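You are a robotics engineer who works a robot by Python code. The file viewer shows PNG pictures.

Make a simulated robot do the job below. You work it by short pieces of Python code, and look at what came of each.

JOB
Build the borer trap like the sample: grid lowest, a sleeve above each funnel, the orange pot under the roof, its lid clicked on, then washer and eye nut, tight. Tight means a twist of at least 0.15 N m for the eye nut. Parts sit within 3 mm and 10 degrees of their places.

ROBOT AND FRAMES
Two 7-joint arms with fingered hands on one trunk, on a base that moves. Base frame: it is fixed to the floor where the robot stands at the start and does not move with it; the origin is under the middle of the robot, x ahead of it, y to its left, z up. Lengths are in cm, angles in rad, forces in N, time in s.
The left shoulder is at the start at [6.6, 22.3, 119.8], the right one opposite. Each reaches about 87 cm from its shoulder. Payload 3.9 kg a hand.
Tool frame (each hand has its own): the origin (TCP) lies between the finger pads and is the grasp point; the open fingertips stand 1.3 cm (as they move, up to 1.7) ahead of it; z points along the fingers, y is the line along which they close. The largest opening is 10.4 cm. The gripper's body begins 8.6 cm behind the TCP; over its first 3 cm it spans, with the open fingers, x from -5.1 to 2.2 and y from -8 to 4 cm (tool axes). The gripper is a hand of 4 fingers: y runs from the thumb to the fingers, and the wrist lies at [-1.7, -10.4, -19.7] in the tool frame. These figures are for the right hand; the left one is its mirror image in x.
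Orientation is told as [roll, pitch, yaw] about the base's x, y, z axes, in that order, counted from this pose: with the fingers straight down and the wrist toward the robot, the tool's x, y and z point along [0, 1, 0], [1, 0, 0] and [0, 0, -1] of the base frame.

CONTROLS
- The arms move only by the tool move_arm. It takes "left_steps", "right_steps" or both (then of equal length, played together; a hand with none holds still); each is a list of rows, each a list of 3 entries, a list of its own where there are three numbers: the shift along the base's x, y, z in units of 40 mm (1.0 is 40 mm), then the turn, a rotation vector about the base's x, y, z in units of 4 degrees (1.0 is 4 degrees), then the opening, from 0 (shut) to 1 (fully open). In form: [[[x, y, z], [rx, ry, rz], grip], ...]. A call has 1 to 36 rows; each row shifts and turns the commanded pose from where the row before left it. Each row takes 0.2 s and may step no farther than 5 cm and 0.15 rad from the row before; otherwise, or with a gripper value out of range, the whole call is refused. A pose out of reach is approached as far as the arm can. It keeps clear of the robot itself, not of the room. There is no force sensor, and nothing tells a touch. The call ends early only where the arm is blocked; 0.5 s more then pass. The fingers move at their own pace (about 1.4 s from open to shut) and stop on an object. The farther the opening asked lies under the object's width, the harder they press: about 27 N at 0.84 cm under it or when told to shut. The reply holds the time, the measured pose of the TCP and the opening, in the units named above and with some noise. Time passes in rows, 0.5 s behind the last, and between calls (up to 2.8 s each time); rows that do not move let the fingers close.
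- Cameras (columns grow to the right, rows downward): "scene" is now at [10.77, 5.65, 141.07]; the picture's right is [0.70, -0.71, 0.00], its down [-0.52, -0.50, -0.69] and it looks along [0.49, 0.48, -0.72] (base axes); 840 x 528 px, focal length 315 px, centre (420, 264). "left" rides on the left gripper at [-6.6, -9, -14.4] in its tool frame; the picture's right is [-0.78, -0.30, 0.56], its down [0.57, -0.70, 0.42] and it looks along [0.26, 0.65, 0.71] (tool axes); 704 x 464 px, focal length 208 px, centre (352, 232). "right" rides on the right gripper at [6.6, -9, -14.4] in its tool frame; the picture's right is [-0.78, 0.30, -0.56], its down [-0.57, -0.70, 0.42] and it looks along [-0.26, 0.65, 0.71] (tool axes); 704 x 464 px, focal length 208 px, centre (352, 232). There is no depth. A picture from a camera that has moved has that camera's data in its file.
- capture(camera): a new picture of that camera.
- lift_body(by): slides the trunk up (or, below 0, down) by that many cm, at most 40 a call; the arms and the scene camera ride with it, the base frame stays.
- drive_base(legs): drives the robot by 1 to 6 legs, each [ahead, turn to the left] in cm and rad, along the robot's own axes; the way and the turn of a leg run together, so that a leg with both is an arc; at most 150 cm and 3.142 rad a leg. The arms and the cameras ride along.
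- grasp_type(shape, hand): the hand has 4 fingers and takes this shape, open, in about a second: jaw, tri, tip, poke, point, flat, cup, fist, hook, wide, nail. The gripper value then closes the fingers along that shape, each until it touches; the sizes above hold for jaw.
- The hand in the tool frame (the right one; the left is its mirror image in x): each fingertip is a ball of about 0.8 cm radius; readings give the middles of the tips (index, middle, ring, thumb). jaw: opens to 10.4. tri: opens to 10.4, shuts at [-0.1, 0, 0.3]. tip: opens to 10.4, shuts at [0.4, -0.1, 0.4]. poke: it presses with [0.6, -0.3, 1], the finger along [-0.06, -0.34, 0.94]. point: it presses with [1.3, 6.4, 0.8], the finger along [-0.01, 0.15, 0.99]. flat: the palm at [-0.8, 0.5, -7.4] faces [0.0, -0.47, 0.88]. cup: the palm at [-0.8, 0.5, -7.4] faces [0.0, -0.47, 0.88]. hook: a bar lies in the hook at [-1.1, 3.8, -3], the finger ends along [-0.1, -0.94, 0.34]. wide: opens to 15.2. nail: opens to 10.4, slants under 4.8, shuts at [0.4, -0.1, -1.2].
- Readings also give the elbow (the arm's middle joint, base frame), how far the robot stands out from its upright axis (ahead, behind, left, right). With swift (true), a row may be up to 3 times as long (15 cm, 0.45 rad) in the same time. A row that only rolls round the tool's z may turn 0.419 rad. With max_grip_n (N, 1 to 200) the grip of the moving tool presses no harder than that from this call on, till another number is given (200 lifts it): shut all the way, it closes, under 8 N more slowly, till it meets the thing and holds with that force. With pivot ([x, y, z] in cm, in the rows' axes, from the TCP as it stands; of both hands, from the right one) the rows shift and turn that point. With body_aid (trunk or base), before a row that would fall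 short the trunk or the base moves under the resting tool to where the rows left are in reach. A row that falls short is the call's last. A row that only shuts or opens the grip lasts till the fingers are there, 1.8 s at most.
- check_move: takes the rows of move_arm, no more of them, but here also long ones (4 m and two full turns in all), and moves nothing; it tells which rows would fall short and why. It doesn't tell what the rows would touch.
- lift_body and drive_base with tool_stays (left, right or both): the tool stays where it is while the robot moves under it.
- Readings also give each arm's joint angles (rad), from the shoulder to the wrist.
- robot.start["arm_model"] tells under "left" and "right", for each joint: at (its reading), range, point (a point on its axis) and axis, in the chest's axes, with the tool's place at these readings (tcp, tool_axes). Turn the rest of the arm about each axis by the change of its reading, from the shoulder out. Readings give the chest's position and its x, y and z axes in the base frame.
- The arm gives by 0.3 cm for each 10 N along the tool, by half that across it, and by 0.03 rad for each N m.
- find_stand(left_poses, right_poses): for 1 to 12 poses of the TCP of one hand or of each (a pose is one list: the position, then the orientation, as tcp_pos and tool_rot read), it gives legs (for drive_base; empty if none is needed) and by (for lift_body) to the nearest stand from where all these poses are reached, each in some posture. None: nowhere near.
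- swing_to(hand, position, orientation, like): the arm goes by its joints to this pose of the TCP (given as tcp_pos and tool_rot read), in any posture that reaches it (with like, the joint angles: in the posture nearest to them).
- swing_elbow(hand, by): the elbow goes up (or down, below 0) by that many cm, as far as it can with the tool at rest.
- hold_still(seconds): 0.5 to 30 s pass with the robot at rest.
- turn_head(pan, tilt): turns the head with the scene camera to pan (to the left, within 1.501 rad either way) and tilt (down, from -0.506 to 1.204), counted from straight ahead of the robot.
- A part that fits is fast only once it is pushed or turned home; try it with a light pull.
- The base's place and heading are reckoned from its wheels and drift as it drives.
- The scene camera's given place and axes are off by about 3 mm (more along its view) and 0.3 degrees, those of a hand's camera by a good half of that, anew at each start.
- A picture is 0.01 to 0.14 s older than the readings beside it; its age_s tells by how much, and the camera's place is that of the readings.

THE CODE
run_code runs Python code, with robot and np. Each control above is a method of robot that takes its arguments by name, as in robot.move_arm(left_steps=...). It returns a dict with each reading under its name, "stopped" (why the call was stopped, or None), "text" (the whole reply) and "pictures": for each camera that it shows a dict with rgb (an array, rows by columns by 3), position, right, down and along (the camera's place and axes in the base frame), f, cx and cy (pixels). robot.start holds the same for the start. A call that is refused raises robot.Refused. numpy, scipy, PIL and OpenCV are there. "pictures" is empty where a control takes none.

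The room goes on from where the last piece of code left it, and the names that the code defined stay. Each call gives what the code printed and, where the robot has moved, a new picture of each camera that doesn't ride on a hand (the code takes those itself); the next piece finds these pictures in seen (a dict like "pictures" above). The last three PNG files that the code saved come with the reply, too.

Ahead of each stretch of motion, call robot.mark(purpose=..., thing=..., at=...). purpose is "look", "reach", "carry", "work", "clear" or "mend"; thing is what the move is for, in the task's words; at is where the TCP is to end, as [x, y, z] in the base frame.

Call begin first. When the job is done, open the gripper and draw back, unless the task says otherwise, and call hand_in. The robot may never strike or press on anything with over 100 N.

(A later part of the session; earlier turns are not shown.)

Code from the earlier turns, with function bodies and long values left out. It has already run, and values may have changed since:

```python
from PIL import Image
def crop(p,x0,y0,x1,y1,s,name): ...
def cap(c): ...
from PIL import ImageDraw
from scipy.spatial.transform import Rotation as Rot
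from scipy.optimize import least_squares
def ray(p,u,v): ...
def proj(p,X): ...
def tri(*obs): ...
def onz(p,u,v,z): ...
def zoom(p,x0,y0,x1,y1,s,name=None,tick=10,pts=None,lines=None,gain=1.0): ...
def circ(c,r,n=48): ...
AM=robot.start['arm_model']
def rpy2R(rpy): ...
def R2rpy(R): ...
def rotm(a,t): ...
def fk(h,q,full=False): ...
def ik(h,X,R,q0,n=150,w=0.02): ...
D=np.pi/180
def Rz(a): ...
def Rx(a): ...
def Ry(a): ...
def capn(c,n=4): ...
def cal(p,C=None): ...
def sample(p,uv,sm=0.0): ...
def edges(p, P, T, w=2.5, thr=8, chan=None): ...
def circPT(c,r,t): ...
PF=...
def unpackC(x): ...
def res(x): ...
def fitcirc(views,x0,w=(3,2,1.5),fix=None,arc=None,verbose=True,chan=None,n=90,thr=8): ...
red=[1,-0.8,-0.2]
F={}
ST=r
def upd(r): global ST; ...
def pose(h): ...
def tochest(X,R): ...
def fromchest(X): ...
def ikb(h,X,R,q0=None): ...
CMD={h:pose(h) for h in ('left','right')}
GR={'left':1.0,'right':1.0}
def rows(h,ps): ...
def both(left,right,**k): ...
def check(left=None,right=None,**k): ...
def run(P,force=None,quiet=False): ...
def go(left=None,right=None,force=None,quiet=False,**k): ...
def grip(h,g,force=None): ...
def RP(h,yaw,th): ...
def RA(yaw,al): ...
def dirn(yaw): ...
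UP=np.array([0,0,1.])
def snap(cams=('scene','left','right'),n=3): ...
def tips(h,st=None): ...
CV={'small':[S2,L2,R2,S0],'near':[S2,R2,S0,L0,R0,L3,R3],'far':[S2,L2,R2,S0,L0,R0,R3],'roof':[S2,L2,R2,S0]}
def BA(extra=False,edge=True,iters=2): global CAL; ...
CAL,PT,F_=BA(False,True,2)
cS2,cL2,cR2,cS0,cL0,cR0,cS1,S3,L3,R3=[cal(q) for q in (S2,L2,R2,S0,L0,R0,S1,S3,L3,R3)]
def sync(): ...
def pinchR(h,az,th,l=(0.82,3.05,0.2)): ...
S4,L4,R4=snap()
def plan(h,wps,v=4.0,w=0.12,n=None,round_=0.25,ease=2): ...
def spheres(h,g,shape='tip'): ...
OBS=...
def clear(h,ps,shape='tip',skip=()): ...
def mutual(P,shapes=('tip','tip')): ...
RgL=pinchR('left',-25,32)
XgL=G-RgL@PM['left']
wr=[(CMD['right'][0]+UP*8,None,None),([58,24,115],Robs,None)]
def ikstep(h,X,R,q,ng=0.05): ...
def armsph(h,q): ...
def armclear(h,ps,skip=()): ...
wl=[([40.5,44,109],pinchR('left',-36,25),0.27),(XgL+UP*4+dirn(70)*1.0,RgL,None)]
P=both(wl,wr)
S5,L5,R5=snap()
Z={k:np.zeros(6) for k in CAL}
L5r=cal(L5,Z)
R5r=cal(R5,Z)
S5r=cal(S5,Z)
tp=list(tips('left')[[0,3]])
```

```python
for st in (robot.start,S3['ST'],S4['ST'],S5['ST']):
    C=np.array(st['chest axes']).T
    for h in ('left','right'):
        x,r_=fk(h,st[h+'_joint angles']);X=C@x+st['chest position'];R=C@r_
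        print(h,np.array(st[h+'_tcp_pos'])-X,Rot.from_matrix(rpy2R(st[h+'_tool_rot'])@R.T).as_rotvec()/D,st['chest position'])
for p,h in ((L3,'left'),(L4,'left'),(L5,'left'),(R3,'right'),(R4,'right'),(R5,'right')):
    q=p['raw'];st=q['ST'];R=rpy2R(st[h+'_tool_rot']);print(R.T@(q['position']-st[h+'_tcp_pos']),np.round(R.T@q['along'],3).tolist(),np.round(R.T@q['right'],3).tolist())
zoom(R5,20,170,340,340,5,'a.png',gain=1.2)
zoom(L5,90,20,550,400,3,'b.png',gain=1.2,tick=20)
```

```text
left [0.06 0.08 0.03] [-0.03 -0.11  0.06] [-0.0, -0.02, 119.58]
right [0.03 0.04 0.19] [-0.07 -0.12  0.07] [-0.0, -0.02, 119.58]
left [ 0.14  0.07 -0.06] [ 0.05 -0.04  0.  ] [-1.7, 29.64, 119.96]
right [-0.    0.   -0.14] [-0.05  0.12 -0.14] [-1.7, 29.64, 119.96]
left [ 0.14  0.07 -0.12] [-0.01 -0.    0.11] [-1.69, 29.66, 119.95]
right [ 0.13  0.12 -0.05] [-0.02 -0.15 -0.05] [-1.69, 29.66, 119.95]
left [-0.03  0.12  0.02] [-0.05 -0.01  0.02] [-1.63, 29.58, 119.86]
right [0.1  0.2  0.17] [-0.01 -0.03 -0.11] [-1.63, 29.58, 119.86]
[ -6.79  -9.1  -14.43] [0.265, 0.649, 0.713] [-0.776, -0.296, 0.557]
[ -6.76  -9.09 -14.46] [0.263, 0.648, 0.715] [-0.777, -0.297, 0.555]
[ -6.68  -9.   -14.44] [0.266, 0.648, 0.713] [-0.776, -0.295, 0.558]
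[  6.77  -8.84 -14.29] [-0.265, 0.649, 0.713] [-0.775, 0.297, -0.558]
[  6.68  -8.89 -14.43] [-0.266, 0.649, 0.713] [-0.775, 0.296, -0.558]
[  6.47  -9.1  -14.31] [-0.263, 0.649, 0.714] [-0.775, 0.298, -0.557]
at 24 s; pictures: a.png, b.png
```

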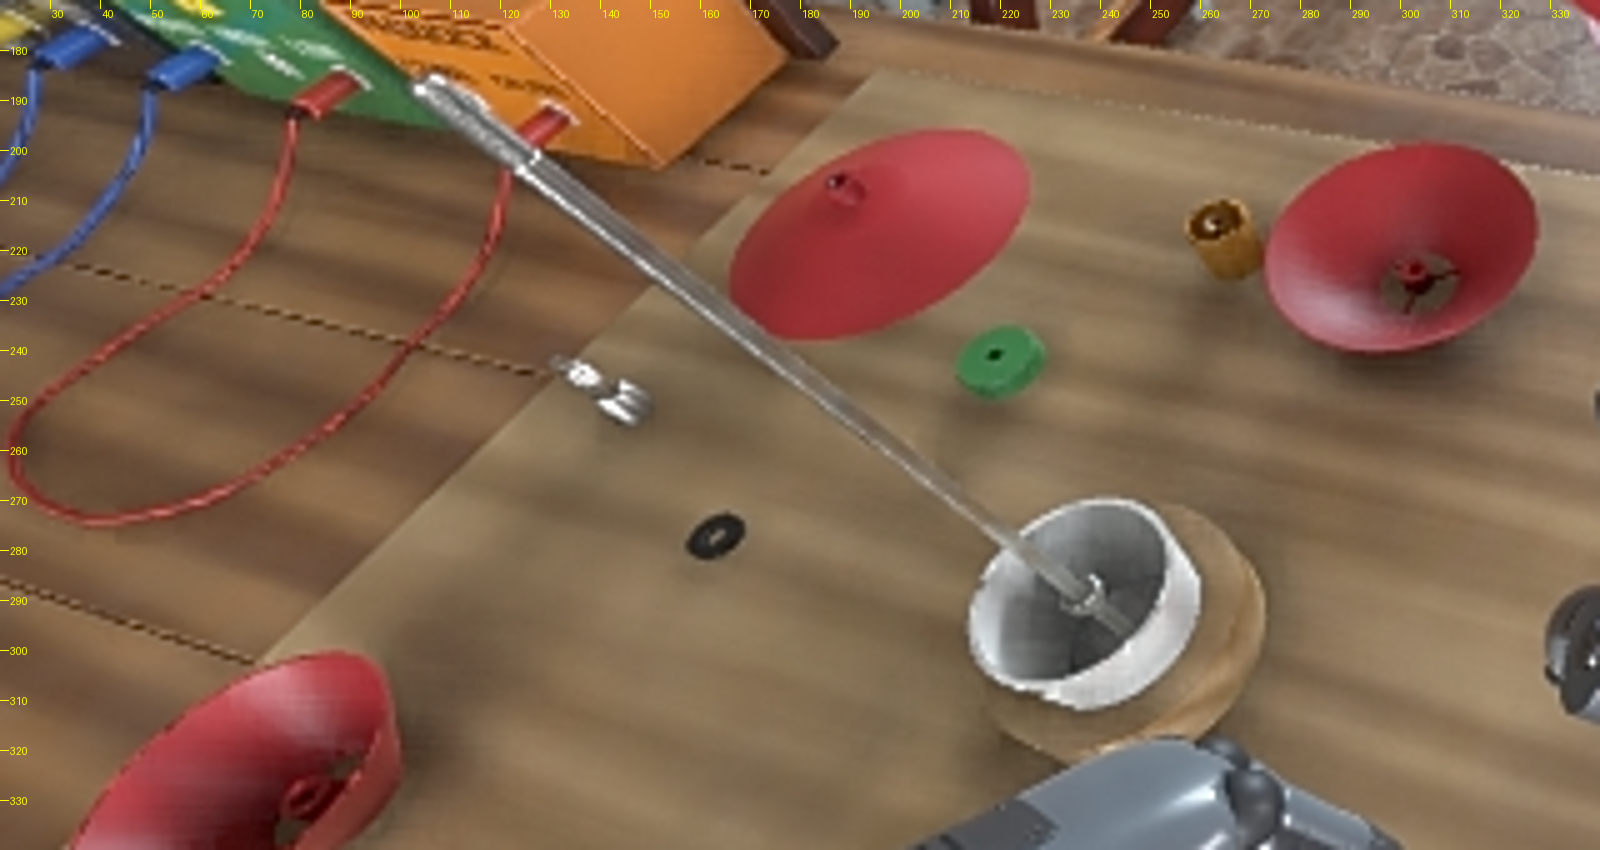

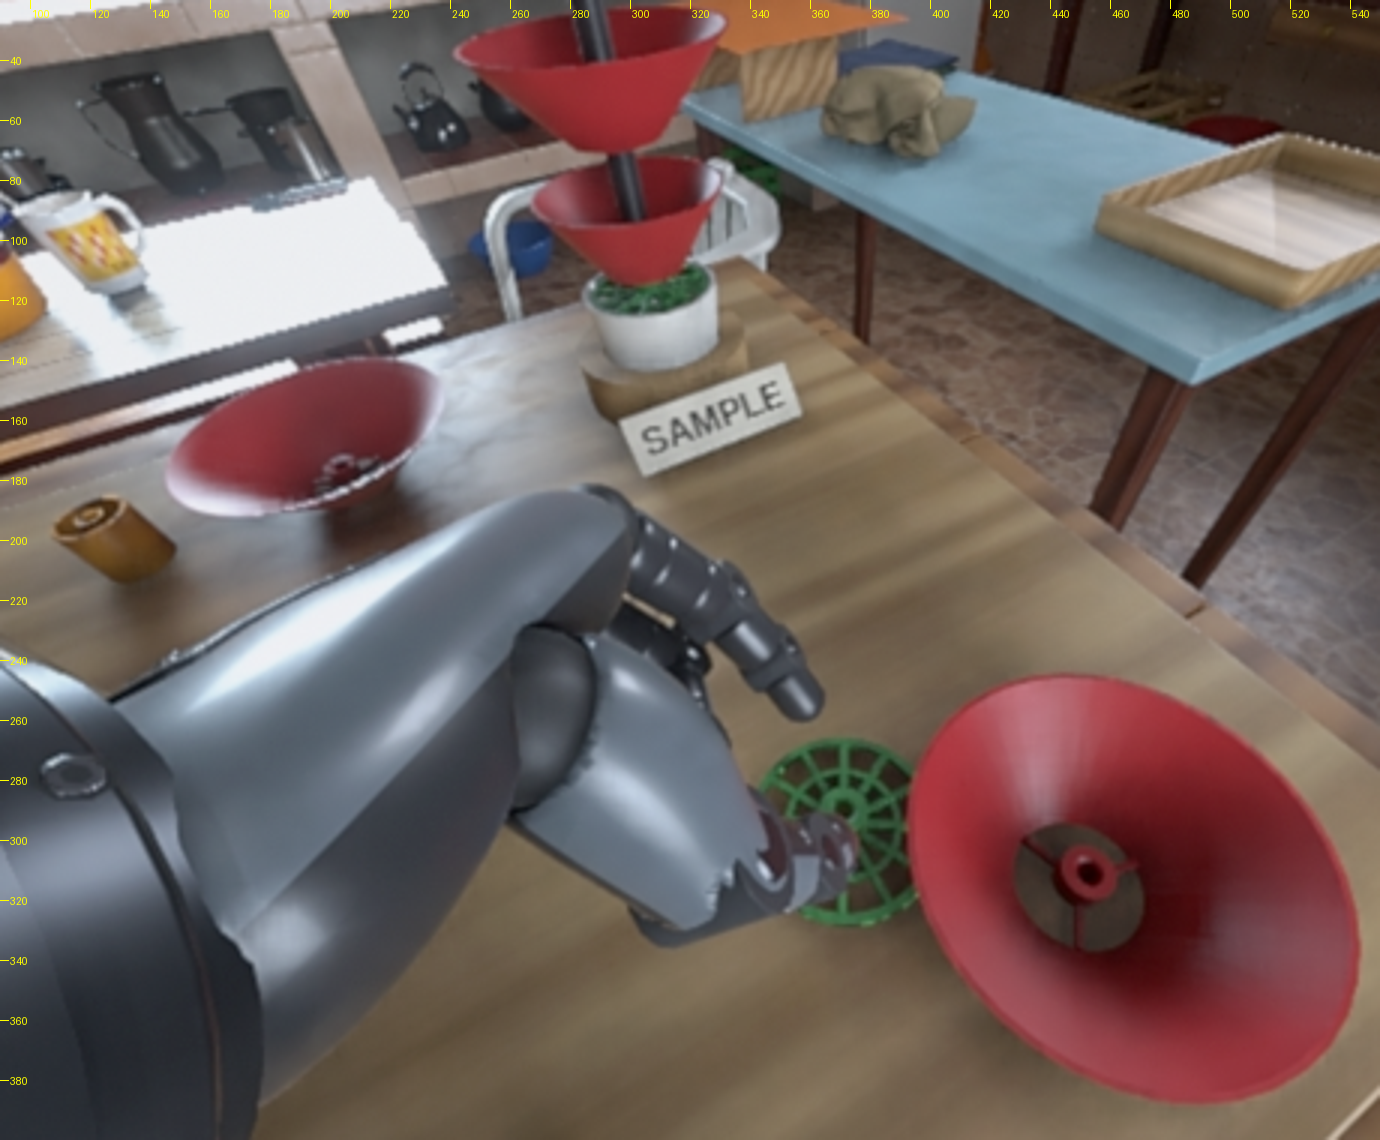

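```python
add={'nearhub':[(L5,453,310.7),(R5,322.8,441.3)],'farhub':[(L5,203.5,174),(R5,303,223.7)],'roofhub':[(R5,187.5,206)],'lid':[(R5,219,240.8)],
'washer':[(R5,163.2,277)],'pot':[(L5,121,191.3),(R5,263,214.2)],'collar':[(R5,236.5,288.3)],'rodtop':[(R5,105,186.5)],'cFR':[(L5,608.5,324.5)]}
for k,v in add.items(): PF[k]+=v
PF['grid2']=[(L5,371.5,290),(R5,302.4,382.2),(R4,286.3,382.3),(L4,496.5,243.5),(S4,498.7,355)];PT['grid2']=np.array([47.3,27.9,90.8])
for k in PF:
    for (p,u,v) in list(PF[k]):
        if p is L3 or p.get('raw') is L3['raw']: 
            if k!='grid': PF[k].append((L4,u,v)) if False else None
CV['near']+=[L5,R5,R4,L4,S4];CV['far']+=[L5,R5,R4,S4];CV['small']+=[S4];CV['roof']+=[S4]
def raw(p): return p.get('raw',p)
def cal(p,C=None,dv=None):
    C=C or CAL;p=raw(p)
    M=np.stack([p['right'],p['down'],p['along']],1);U,_,Vt=np.linalg.svd(M);M=U@Vt
    e=C[p['cam']]+(p.get('dv',0) if dv is None else dv);pos=p['position']+M@e[:3];M=M@Rot.from_rotvec(e[3:]*D).as_matrix()
    if p.get('old'):
        d=C['drift'];Rd=Rot.from_rotvec(d[3:]*D).as_matrix();pos=Rd@pos+d[:3];M=Rd@M
    q=dict(p);q.update(position=pos,right=M[:,0],down=M[:,1],along=M[:,2],raw=p);return q
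TIPOBS=[(L5,'left',0,357.2,252.3),(R4,'right',0,346.9,251),(R3,'right',0,347.5,249.5),(R5,'left',0,300.5,362.5),(R5,'left',3,277.3,392.7),(S4,'right',0,507.2,313.5),(L4,'right',0,451,250.3),(S5,'left',0,498.8,331.5)]
def BA2(iters=2):
    global CAL
    keys=list(PF);ck=list(CV);views=[]
    for p in [o[0] for k in keys for o in PF[k]]+[p for k in ck for p in CV[k]]:
        if not any(raw(p) is q for q in views): views.append(raw(p))
    vi={id(q):i for i,q in enumerate(views)}
    n0=24+3*len(keys);n1=n0+4*len(ck)
    x=np.r_[np.concatenate([CAL[k] for k in ('scene','left','right','drift')]),np.concatenate([PT[k] for k in keys]),np.concatenate([F[k] for k in ck]),np.concatenate([q.get('dv',np.zeros(6)) for q in views])]
    t=np.linspace(0,2*np.pi,36,endpoint=False);sv=np.tile([.1,.1,.1,.1,.1,.1],len(views))
    sg=np.r_[0.2,0.2,0.35,[0.25]*3,([0.1,0.1,0.17]+[0.15]*3)*2,2,2,0.15,0.05,0.05,3]
    for it in range(iters):
        C=unpackC(x);cv=[cal(q,C,x[n1+6*i:n1+6*i+6]) for i,q in enumerate(views)];obs=[]
        for j,k in enumerate(ck):
            z=x[n0+4*j:n0+4*j+4]
            for p in CV[k]:
                i=vi[id(raw(p))];m,nn,ok=edges(cv[i],*circPT(z[:3],z[3],t),3 if it==0 else 2,chan=red,thr=8);obs.append((j,i,t[ok],m[ok],nn[ok]))
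        rob=lambda r: np.sign(r)*np.sqrt(2*np.log1p(r*r/2))
        def res(x):
            C=unpackC(x);out=[x[:24]/sg,x[n1:]/sv];cv=[cal(q,C,x[n1+6*i:n1+6*i+6]) for i,q in enumerate(views)]
            for i,k in enumerate(keys):
                X=x[24+3*i:27+3*i]
                for p,u,v in PF[k]: out.append(rob((proj(cv[vi[id(raw(p))]],X)-[u,v])/0.35))
            for j,i,tt,m,nn in obs:
                z=x[n0+4*j:n0+4*j+4];out.append(rob(((proj(cv[i],circPT(z[:3],z[3],tt)[0])-m)*nn).sum(1)/0.5))
            for p,h,f,u,v in TIPOBS:
                if id(raw(p)) in vi: out.append((proj(cv[vi[id(raw(p))]],tips(h,p['ST'])[f])-[u,v])/1.2)
            return np.concatenate(out)
        s=least_squares(res,x,max_nfev=12);x=s.x
    CAL=unpackC(x);print(CAL,s.cost)
    for i,q in enumerate(views): q['dv']=x[n1+6*i:n1+6*i+6];print(q['cam'],q['dv'])
    for i,k in enumerate(keys): PT[k]=x[24+3*i:27+3*i];print(k,PT[k],np.array([proj(cal(p),PT[k])-[u,v] for p,u,v in PF[k]]).ravel().round(1))
    for j,k in enumerate(ck): F[k]=x[n0+4*j:n0+4*j+4];print(k,F[k])
    for p,h,f,u,v in TIPOBS: print(p['cam'],h,f,proj(cal(p),tips(h,p['ST'])[f])-[u,v])
import time;t0=time.time();BA2();print(time.time()-t0)
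```

```text
{'scene': array([ 0.  , -0.21, -0.39,  0.14, -0.32, -0.35]), 'left': array([-0.06, -0.05,  0.34, -0.  ,  0.01, -0.01]), 'right': array([-0.03,  0.12,  0.04, -0.02,  0.04,  0.15]), 'drift': array([ 0.49,  0.54, -0.  , -0.02, -0.02, -0.29])} 205.97935146506555
scene [ 0.   -0.03 -0.04 -0.02 -0.03 -0.04]
left [-0.   -0.09  0.1   0.    0.01  0.01]
right [-0.05  0.03 -0.05 -0.03 -0.01  0.04]
left [-0.03  0.05 -0.06  0.02  0.06 -0.03]
scene [-0.02 -0.04  0.03  0.03  0.02  0.04]
right [ 0.05  0.03  0.08  0.08  0.07 -0.04]
left [-0.02 -0.01  0.06 -0.06 -0.01  0.02]
left [ 0.05 -0.02  0.03  0.08 -0.02 -0.01]
right [-0.06 -0.11  0.01  0.07 -0.03  0.07]
right [ 0.04  0.07 -0.05 -0.04 -0.01  0.  ]
right [-0.02  0.1   0.02 -0.09  0.    0.  ]
left [-0.06  0.02 -0.02 -0.04 -0.03  0.  ]
scene [ 0.01  0.01 -0.02  0.01 -0.04 -0.06]
smallhub [30.96 70.23 90.44] [-0.2  1.5 -0.1 -0.2 -0.1  0.3 -0.1 -0.3]
nearhub [43.61 21.13 90.5 ] [ 0.2  0.5  0.   0.1 -0.1  0.1  0.4 -0.1 -0.  -0.2  0.   0.1 -0.1 -0.3 -0.4 -0.1]
farhub [72.96 49.34 90.4 ] [ 0.   0.4 -0.1 -0.2  0.4  0.2 -0.7 -1.3 -0.  -0.2  0.1  0.4 -0.1 -0.1]
roofhub [61.02 79.01 92.71] [-0.  -0.  -0.1 -1.  -0.  -0.2  0.3  0.  -0.2  0.3  0.8  0.1]
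lid [58.31 64.31 90.25] [ 0.2 -0.1  0.6  0.2  0.2  0.1  0.1  0.1  0.1 -0.4 -0.  -0.3  0.2  0.3 -0.  -0.2  0.  -0.1]
washer [45.36 67.99 89.42] [ 0.1 -0.  -0.2 -0.1  0.1  0.1 -0.  -0.2  0.   0.2 -0.1 -0.1]
grid [55.68 26.67 90.66] [ 0.1 -0.1 -0.6 -0.1  0.2 -0.1  0.1 -0.1  0.1  0.2]
pot [69.41 59.18 92.07] [ 0.2 -0.1 -1.1  0.5 -0.3  0.2  0.1  0.1  0.3 -0.3  0.1  0.   0.3 -0.2  0.  -0.2 -0.4  0.9  0.4  0. ]
collar [52.21 46.97 94.68] [ 0.2 -0.2  0.  -1.  -0.1 -0.  -0.2 -1.3  0.6 -0.1 -0.3 -0.   0.4  0.6  0.4 -0.2 -0.3  0.1]
rodtop [ 52.19  47.03 119.38] [ 0.2 -0.2  0.7 -0.3 -0.4  0.5 -0.3  0.2 -0.1  0.2 -1.4 -0.4  0.1  0.1]
sl1 [33.94 51.78 93.66] [-0.2  0.5 -0.5 -0.3 -0.2  0.9 -0.1  0.2  0.2  0.5 -0.3 -0.1]
sl2 [35.44 47.01 93.73] [ 0.   0.  -0.2 -0.7 -0.2  0.4 -0.1  0.2 -0.  -0.3  0.  -0. ]
sl3 [36.91 42.3  93.77] [-0.3 -0.2 -0.   0.2 -0.2 -0.1 -0.2  0.1  0.2  0.1  0.  -0.1]
cFL [18.05 76.01 88.81] [-0.3  0.6  0.2 -0.   1.8 -0.2  0.1 -0.1]
cFR [39.47  7.55 89.18] [-0.5  0.7  0.3 -0.2 -0.1  0.1 -0.6  0.4  1.5 -1.1  0.6  0.9  0.  -0.2]
grid2 [47.27 27.92 90.59] [-0.1 -0.1 -0.4  0.1  0.  -0.1  0.3  0.   0.4  0. ]
small [30.91 70.24 92.72  4.8 ]
near [43.6  21.1  92.81  5.79]
far [72.86 49.37 92.69  6.76]
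roof [60.95 78.98 89.08  7.94]
left left 0 [-0.06  0.41]
right right 0 [-0.49 -0.99]
right right 0 [ 0.23 -0.54]
right left 0 [0.84 0.29]
right left 3 [0.65 0.64]
scene right 0 [-0.48  0.25]
left right 0 [0.31 0.39]
scene left 0 [0.26 0.79]
17.32366919517517
at 24 s; pictures: none, as the robot has not moved
```

```python
sync()
G=np.array([47.27,27.92,90.52]);XgL=G-RgL@np.array([-0.41,-0.04,0.31])
robot.mark(purpose="reach",thing="grid",at=list(XgL))
r=go(left=[(XgL+UP*1.5,RgL,None),(XgL,RgL,None)],v=1.3)
S6,L6,R6=snap()
print(tips('left'))
zoom(L6,310,210,410,330,10,'a.png',gain=1.4)
zoom(R6,250,330,340,420,12,'b.png',gain=1.4)
zoom(S6,455,310,525,390,13,'c.png',gain=1.4)
```

```text
left X [47.35 28.41 90.7 ] err [ 0.08 -0.02  0.13] rot err deg [0.29 0.08 0.01] w 2.96 
 tips [[-0.85, 2.17, 0.4], [1.04, -0.3, -4.58], [3.02, -0.67, -5.39], [-0.05, -2.34, 0.18]] q [0.833, 0.564, -1.23, 2.019, 0.443, -1.079, 1.653] elbow [19.27, 68.89, 104.02]
[[49.59 27.67 90.61]
 [47.05 31.62 94.13]
 [46.47 33.69 93.86]
 [45.03 28.07 90.76]]
at 26 s; pictures: scene, a.png, b.png, c.png
```

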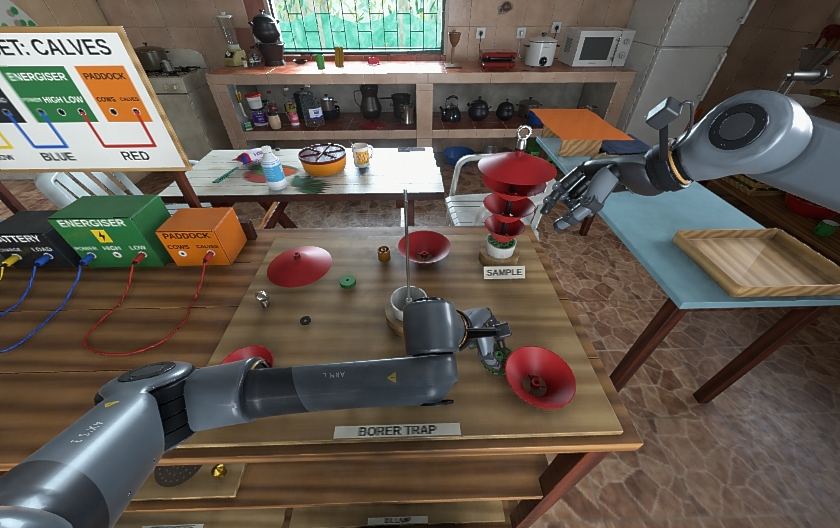

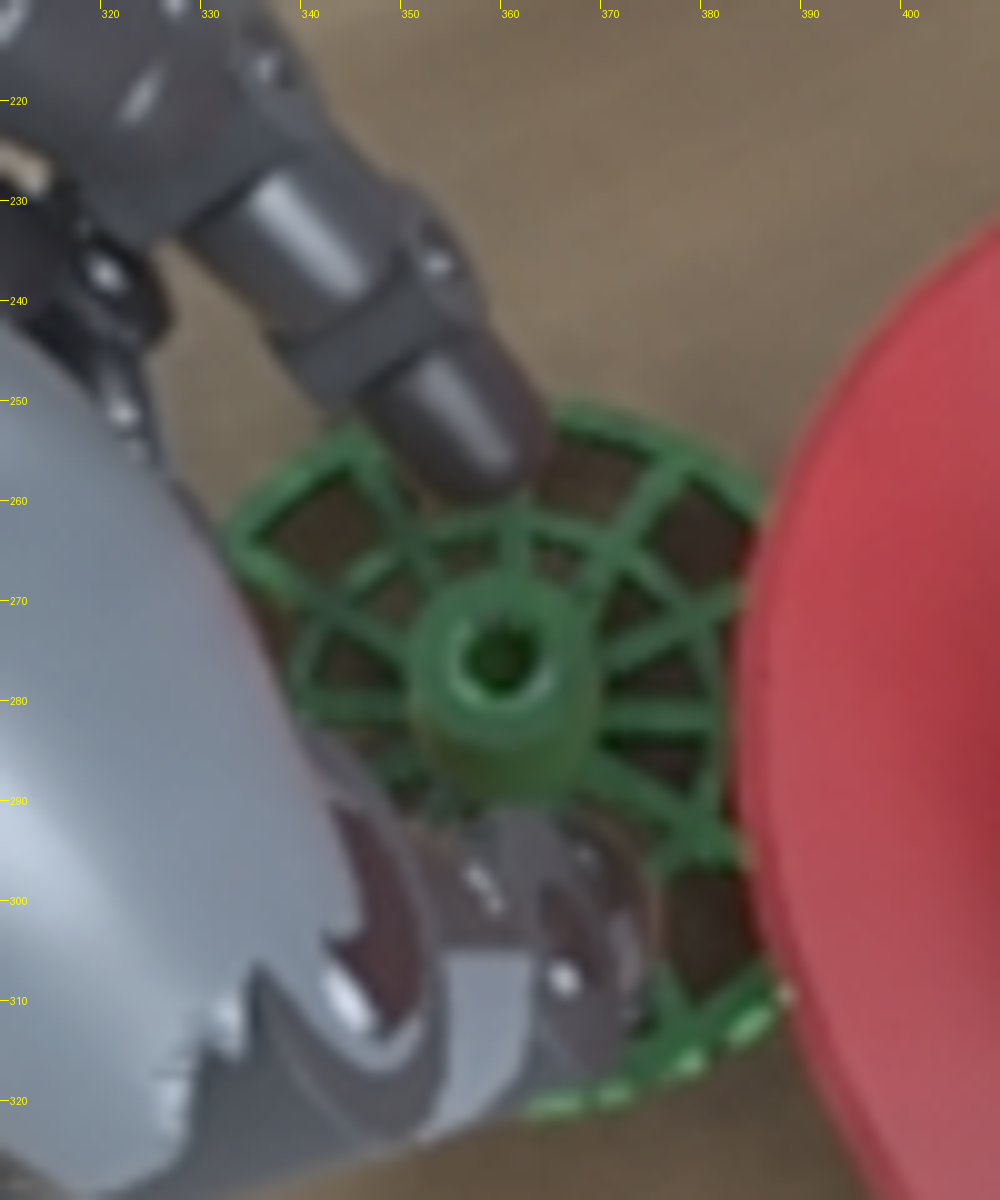

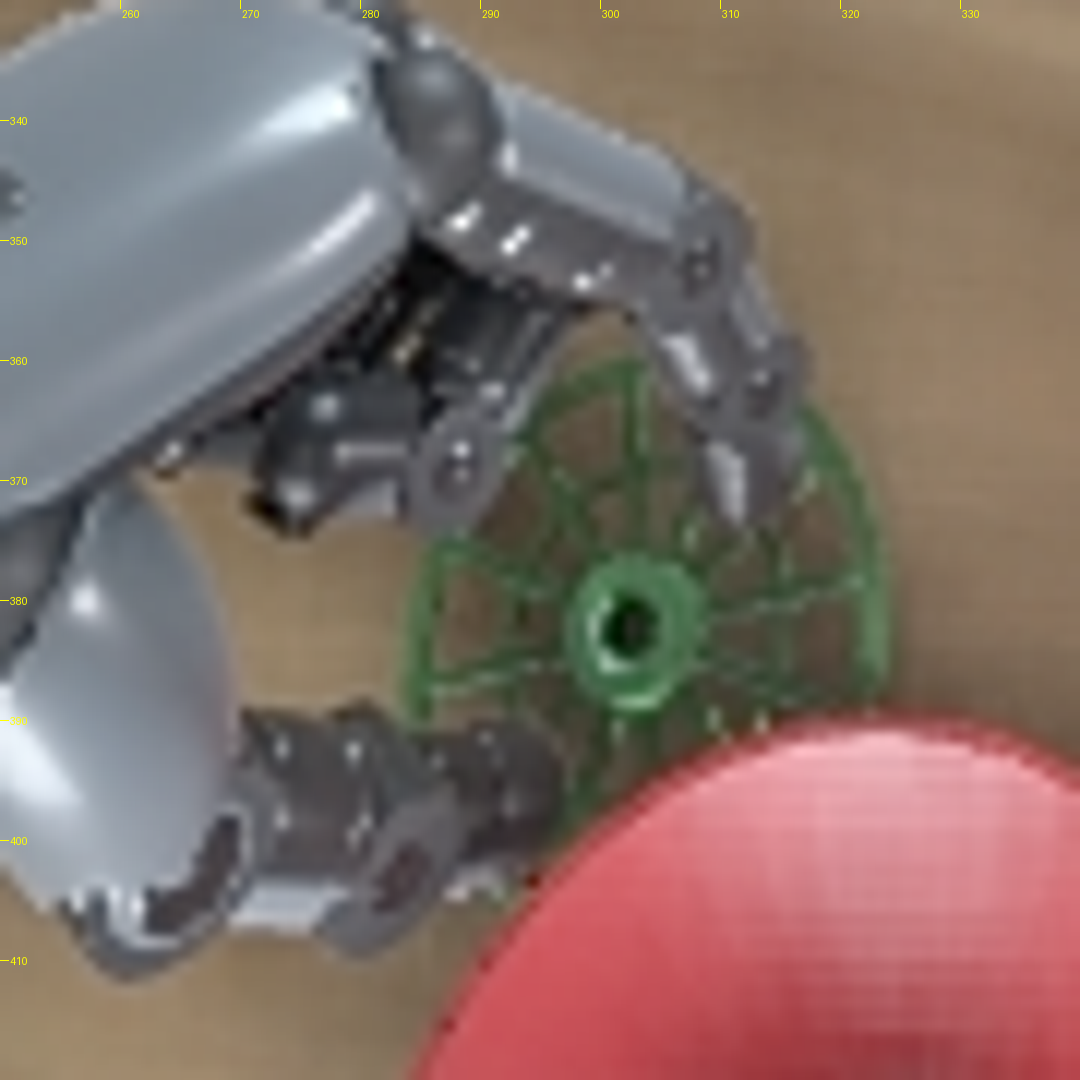

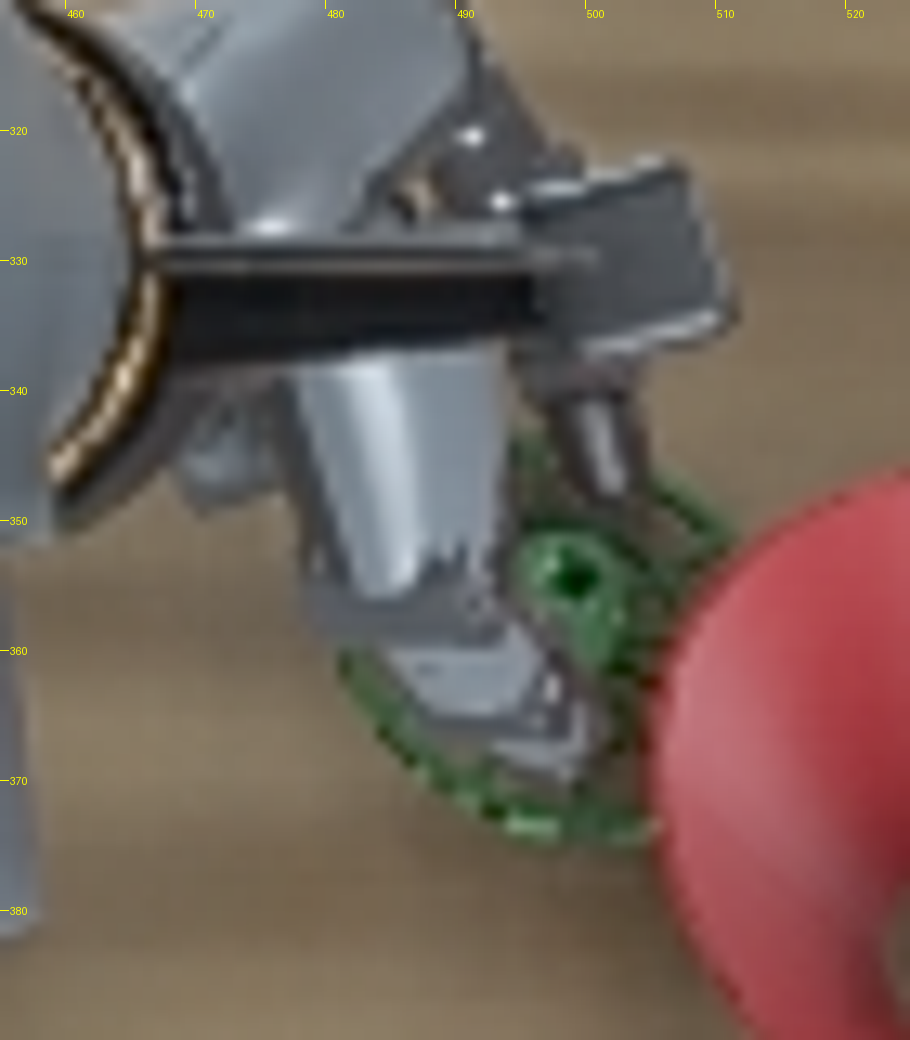

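```python
sync()
X,R=CMD['left'];X=X-UP*0.3
run({'left':[(X,R,GR['left'])]*2+[(X,R,0.0)]},force=10)
sync()
L7,R7=snap(('left','right'),2)
print(tips('left'))
zoom(L7,310,210,410,330,10,'a.png',gain=1.4)
zoom(R7,250,330,340,420,12,'b.png',gain=1.4)
```

```text
left X [47.34 28.5  90.47] err [-0.01  0.09  0.07] rot err deg [0. 0. 0.] w 1.24 
 tips [[-0.78, 1.19, 0.57], [1.04, -0.3, -4.58], [3.02, -0.67, -5.39], [0.03, -1.84, 0.3]] q [0.827, 0.565, -1.232, 2.016, 0.438, -1.072, 1.651] elbow [18.85, 68.76, 104.06]
[[48.6  27.65 90.28]
 [47.04 31.71 93.9 ]
 [46.46 33.78 93.63]
 [45.5  28.21 90.35]]
at 27 s; pictures: scene, a.png, b.png
```

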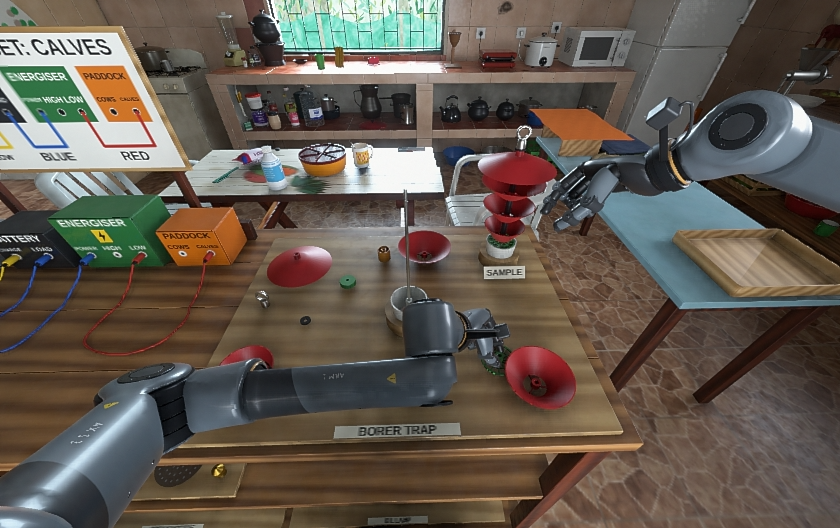

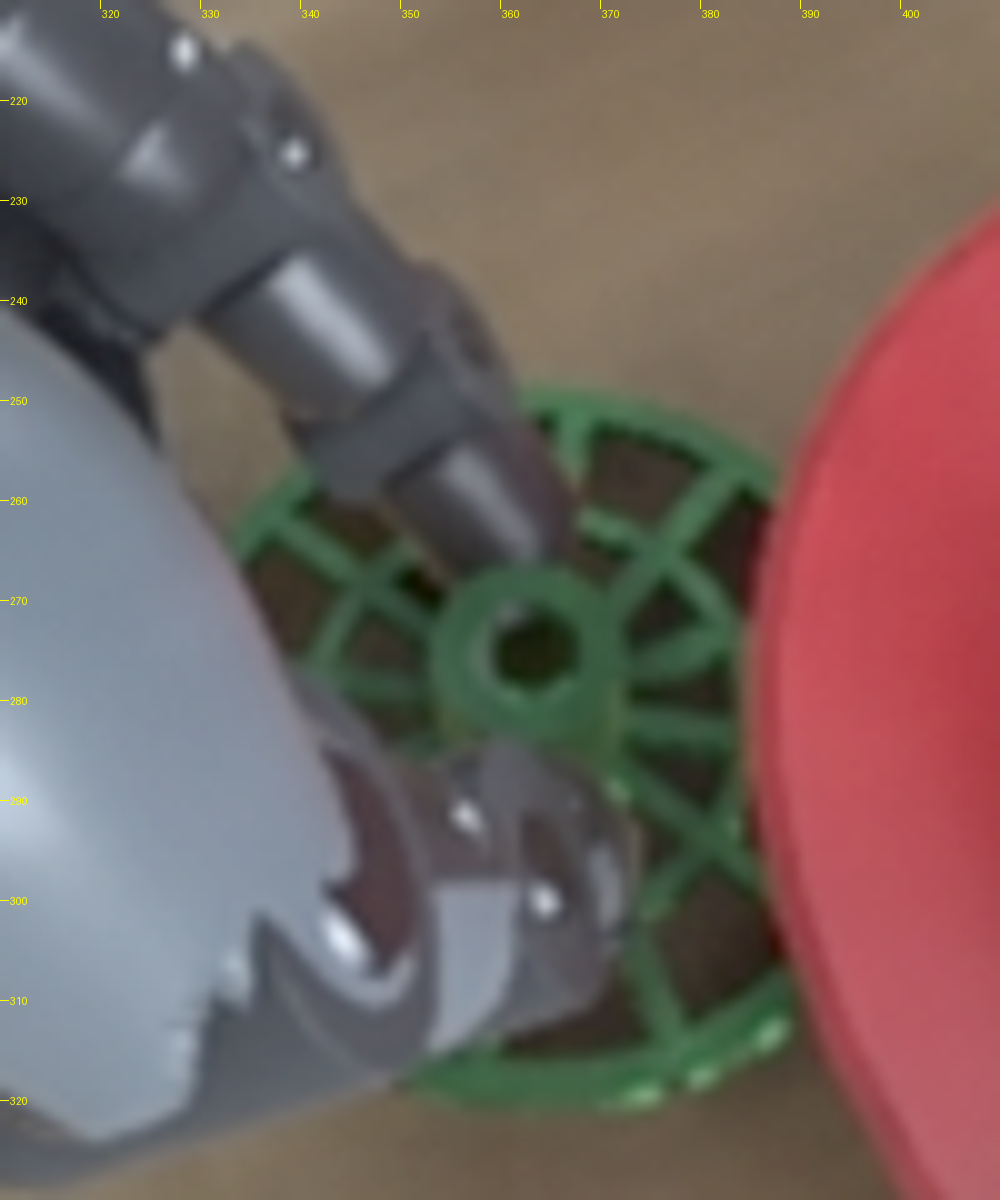

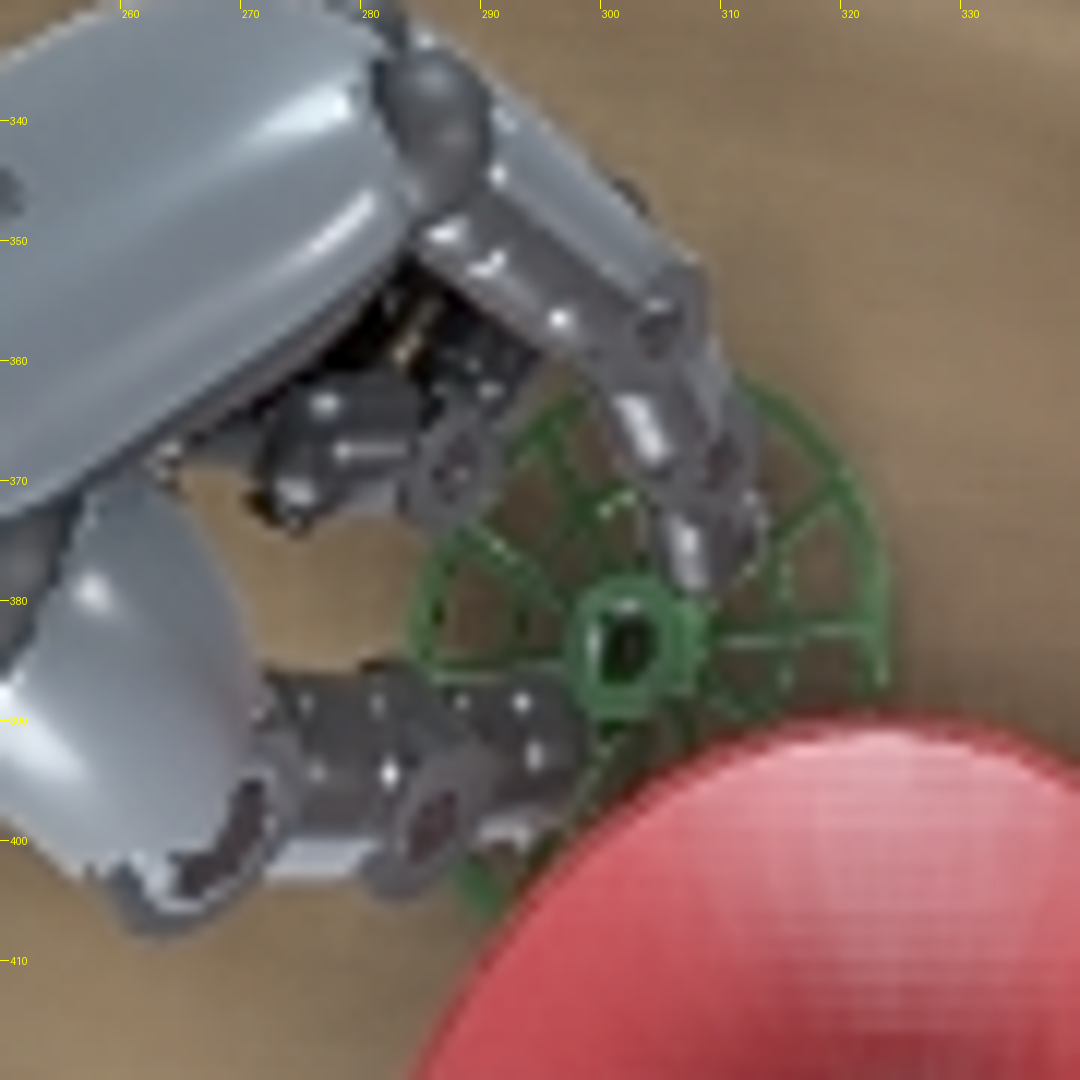

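```python
ROD=PT['rodtop'].copy()
X,R=CMD['left'];hubT=R.T@(np.array([47.05,27.85,90.6])-X);print(hubT)
Rh=pinchR('left',-20,32);Xh=ROD+UP*(1.5+1.2)-Rh@hubT
away=np.array([0.47,0.88,0])
wl=[(X+away*1.2+UP*0.9,R,None),(X+away*3+UP*4,R,None),([49,33,121],Rh,None),(Xh+UP*1.0-away*3,Rh,None),(Xh,Rh,None)]
P=both(wl,None,v=3.5,ease=3);clear('left',P['left']);armclear('left',P['left']);mutual(P)
print(np.array([p[0] for p in P['left']]))
robot.mark(purpose="carry",thing="grid",at=list(Xh))
r=run(P)
S8,L8,R8=snap()
def zat(p,X,half,s,name,**k):
    u,v=proj(p,X);return zoom(p,u-half,v-half,u+half,v+half,s,name,**k)
zat(L8,ROD+UP*1.5,55,10,'a.png',gain=1.3);zat(R8,ROD+UP*1.5,55,10,'b.png',gain=1.3);zat(S8,ROD+UP*1.5,40,13,'c.png',gain=1.2)
```

```text
[-0.59 -0.36  0.23]
left clearance {'board': (0.8, 0.0, 7.0), 'rod': (1.5, 16.0, 7.0), 'near': (1.7, 0.0, 7.0), 'near2': (3.1, 0.0, 7.0), 'cup': (4.8, 1.0, 6.0), 'stand': (5.5, 0.0, 6.0)}
left arm clearance {'small': (7.1, 0.0, 0.0), 'sl3': (7.1, 0.0, 7.0), 'sl2': (7.6, 0.0, 6.0), 'sl1': (8.2, 0.0, 4.0), 'board': (8.7, 0.0, 0.0)} q [ 1.17  0.96 -0.56  2.    1.35 -1.43  1.3 ] margin 0.34 elbow [ 18.74  76.17 119.32]
hand to hand 8.4
[[ 47.65  29.08  90.96]
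 [ 48.13  29.99  92.21]
 [ 48.63  30.94  94.4 ]
 [ 48.76  31.33  97.65]
 [ 48.81  31.59 100.91]
 [ 48.84  31.82 104.18]
 [ 48.87  32.05 107.44]
 [ 48.9   32.28 110.71]
 [ 48.93  32.51 113.97]
 [ 48.99  32.91 117.22]
 [ 49.19  34.1  120.24]
 [ 49.65  36.9  121.63]
 [ 50.18  40.09 122.14]
 [ 50.73  43.28 122.64]
 [ 51.33  45.64 122.72]
 [ 52.06  47.02 122.21]
 [ 52.42  47.7  121.95]]
left X [ 52.46  47.74 121.85] err [ 0.04  0.04 -0.1 ] rot err deg [-0.13 -0.2   0.09] w 1.11 
 tips [[-0.81, 1.05, 0.4], [1.04, -0.32, -5.43], [2.96, -0.45, -6.23], [-0.03, -1.54, 0.32]] q [1.148, 0.902, -0.51, 1.993, 1.307, -1.48, 1.288] elbow [19.26, 75.27, 118.04]
at 31 s; pictures: scene, a.png, b.png, c.png
```

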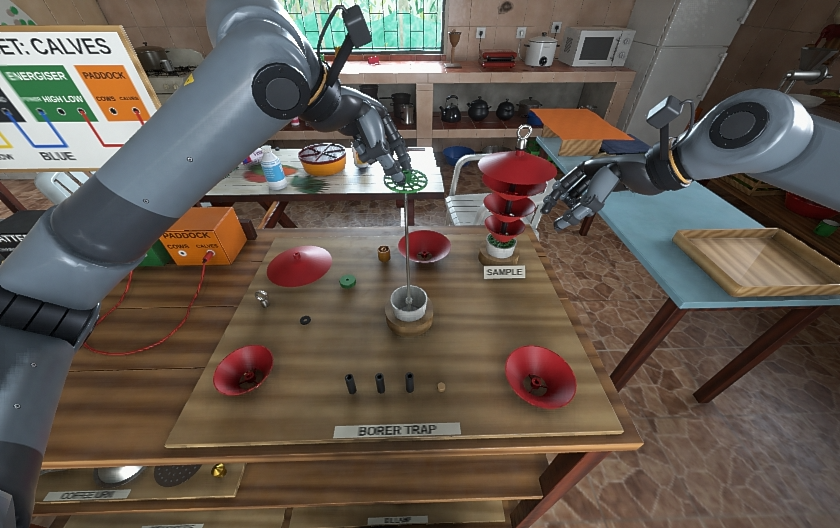

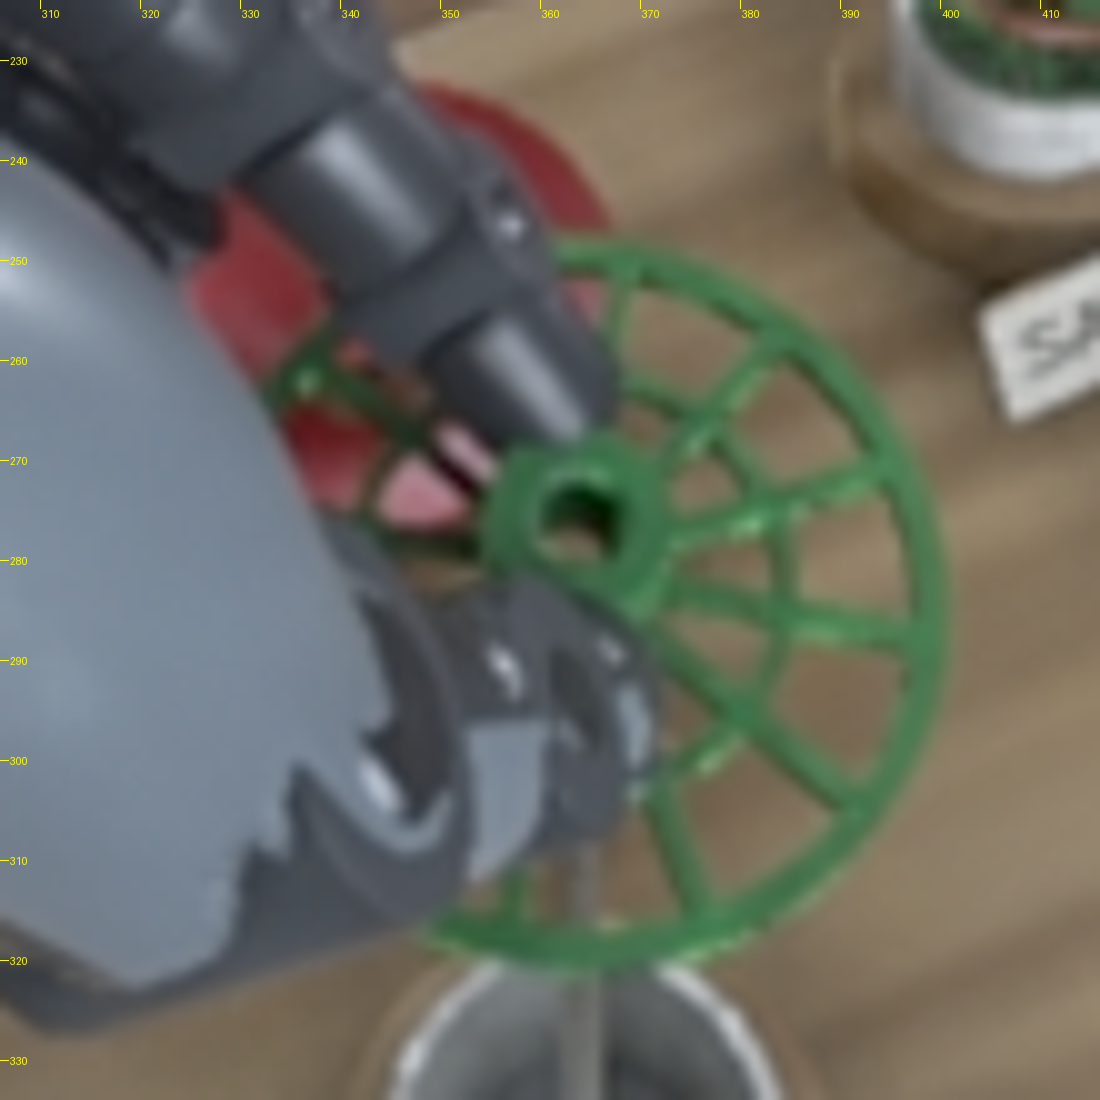

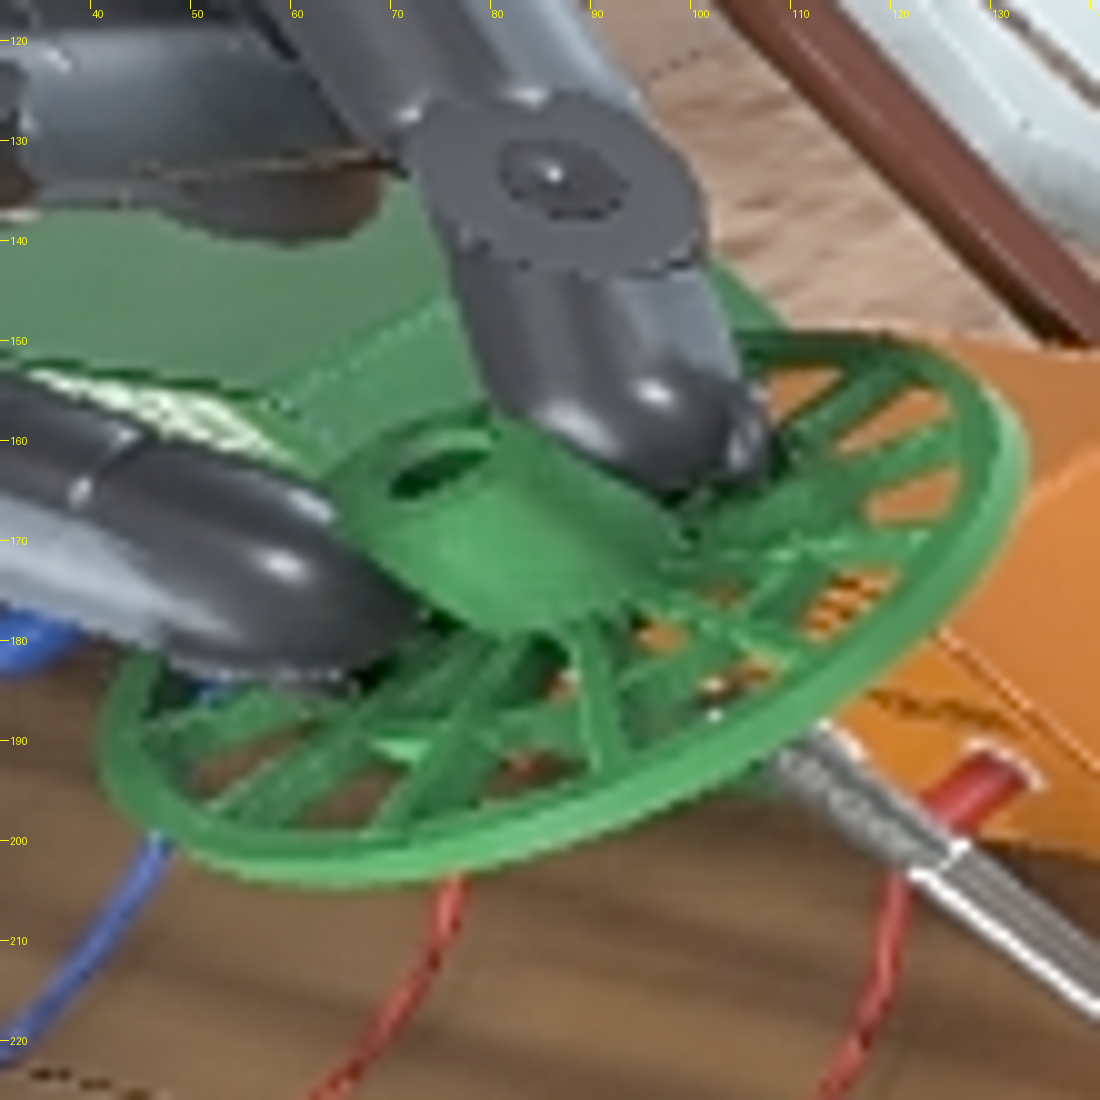

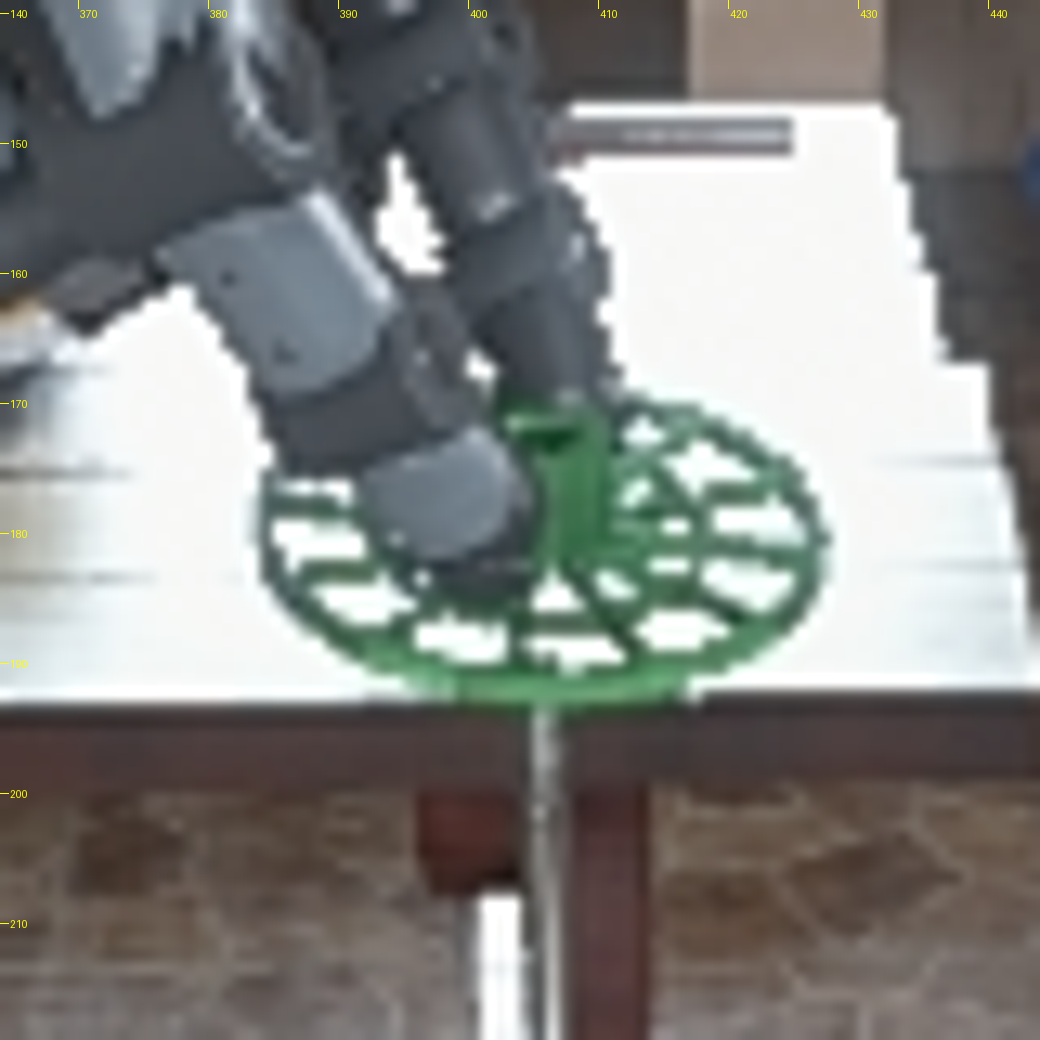

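```python
from scipy.ndimage import gaussian_filter1d
def lat(p): 
    d=ROD-p['position'];d[2]=0;d/=np.linalg.norm(d);return np.array([d[1],-d[0],0])   # to the right as seen
def rodstrip(p,z0,z1,half=1.2,nz=120):
    s=np.arange(-half,half+1e-6,0.01);z=np.linspace(z1,z0,nz)
    X=np.array([ROD[0],ROD[1],0])+z[:,None,None]*UP+s[None,:,None]*lat(p)
    return sample(p,proj(p,X)),s,z
def rodoff(p,z0,z1,r=0.3,w=0.45):
    a,s,z=rodstrip(p,z0,z1);a=np.sqrt(a)
    g=np.linalg.norm(gaussian_filter1d(a,2,axis=1,order=1),axis=2);g=g/(g.max(1,keepdims=True)+1e-6);g=g.mean(0)
    c=np.arange(-w,w,0.005);sc=np.sqrt(np.interp(c-r,s,g)*np.interp(c+r,s,g));return c[sc.argmax()]
def showrods(ps,z0,z1,name,half=1.2):
    ims=[]
    for p in ps:
        a,s,z=rodstrip(p,z0,z1,half,nz=int((z1-z0)*40));im=Image.fromarray(a.clip(0,255).astype(np.uint8));d=ImageDraw.Draw(im)
        for zz in range(int(z0)+1,int(z1)+1):
            y=(z1-zz)*40;d.text((2,y-5),str(zz),fill=(255,255,0))
            for xx in (-.3,.3): d.line([((xx+half)*100,y-6),((xx+half)*100,y+6)],fill=(0,255,255))
        ims.append(np.array(im));ims.append(np.zeros((ims[-1].shape[0],6,3),np.uint8))
    Image.fromarray(np.hstack(ims)).save(name)
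showrods([L8,R8,S8,cal(R5),cal(S4),cal(L4)],96,123,'a.png')
for p in (L8,R8,S8,cal(R5),cal(S4),cal(L4)): print(p['cam'],[round(rodoff(p,a,b),3) for a,b in ((97,102),(102,107),(107,112),(112,116.5),(117.5,119))])
```

```text
left [np.float64(0.0), np.float64(0.02), np.float64(-0.37), np.float64(0.02), np.float64(-0.43)]
right [np.float64(-0.12), np.float64(-0.08), np.float64(-0.06), np.float64(-0.04), np.float64(0.0)]
scene [np.float64(0.05), np.float64(0.02), np.float64(0.07), np.float64(0.01), np.float64(0.22)]
right [np.float64(-0.04), np.float64(-0.03), np.float64(0.025), np.float64(0.03), np.float64(0.07)]
scene [np.float64(-0.01), np.float64(-0.09), np.float64(-0.1), np.float64(-0.03), np.float64(0.09)]
left [np.float64(-0.03), np.float64(-0.32), np.float64(-0.03), np.float64(0.0), np.float64(0.08)]
at 31 s; pictures: a.png
```

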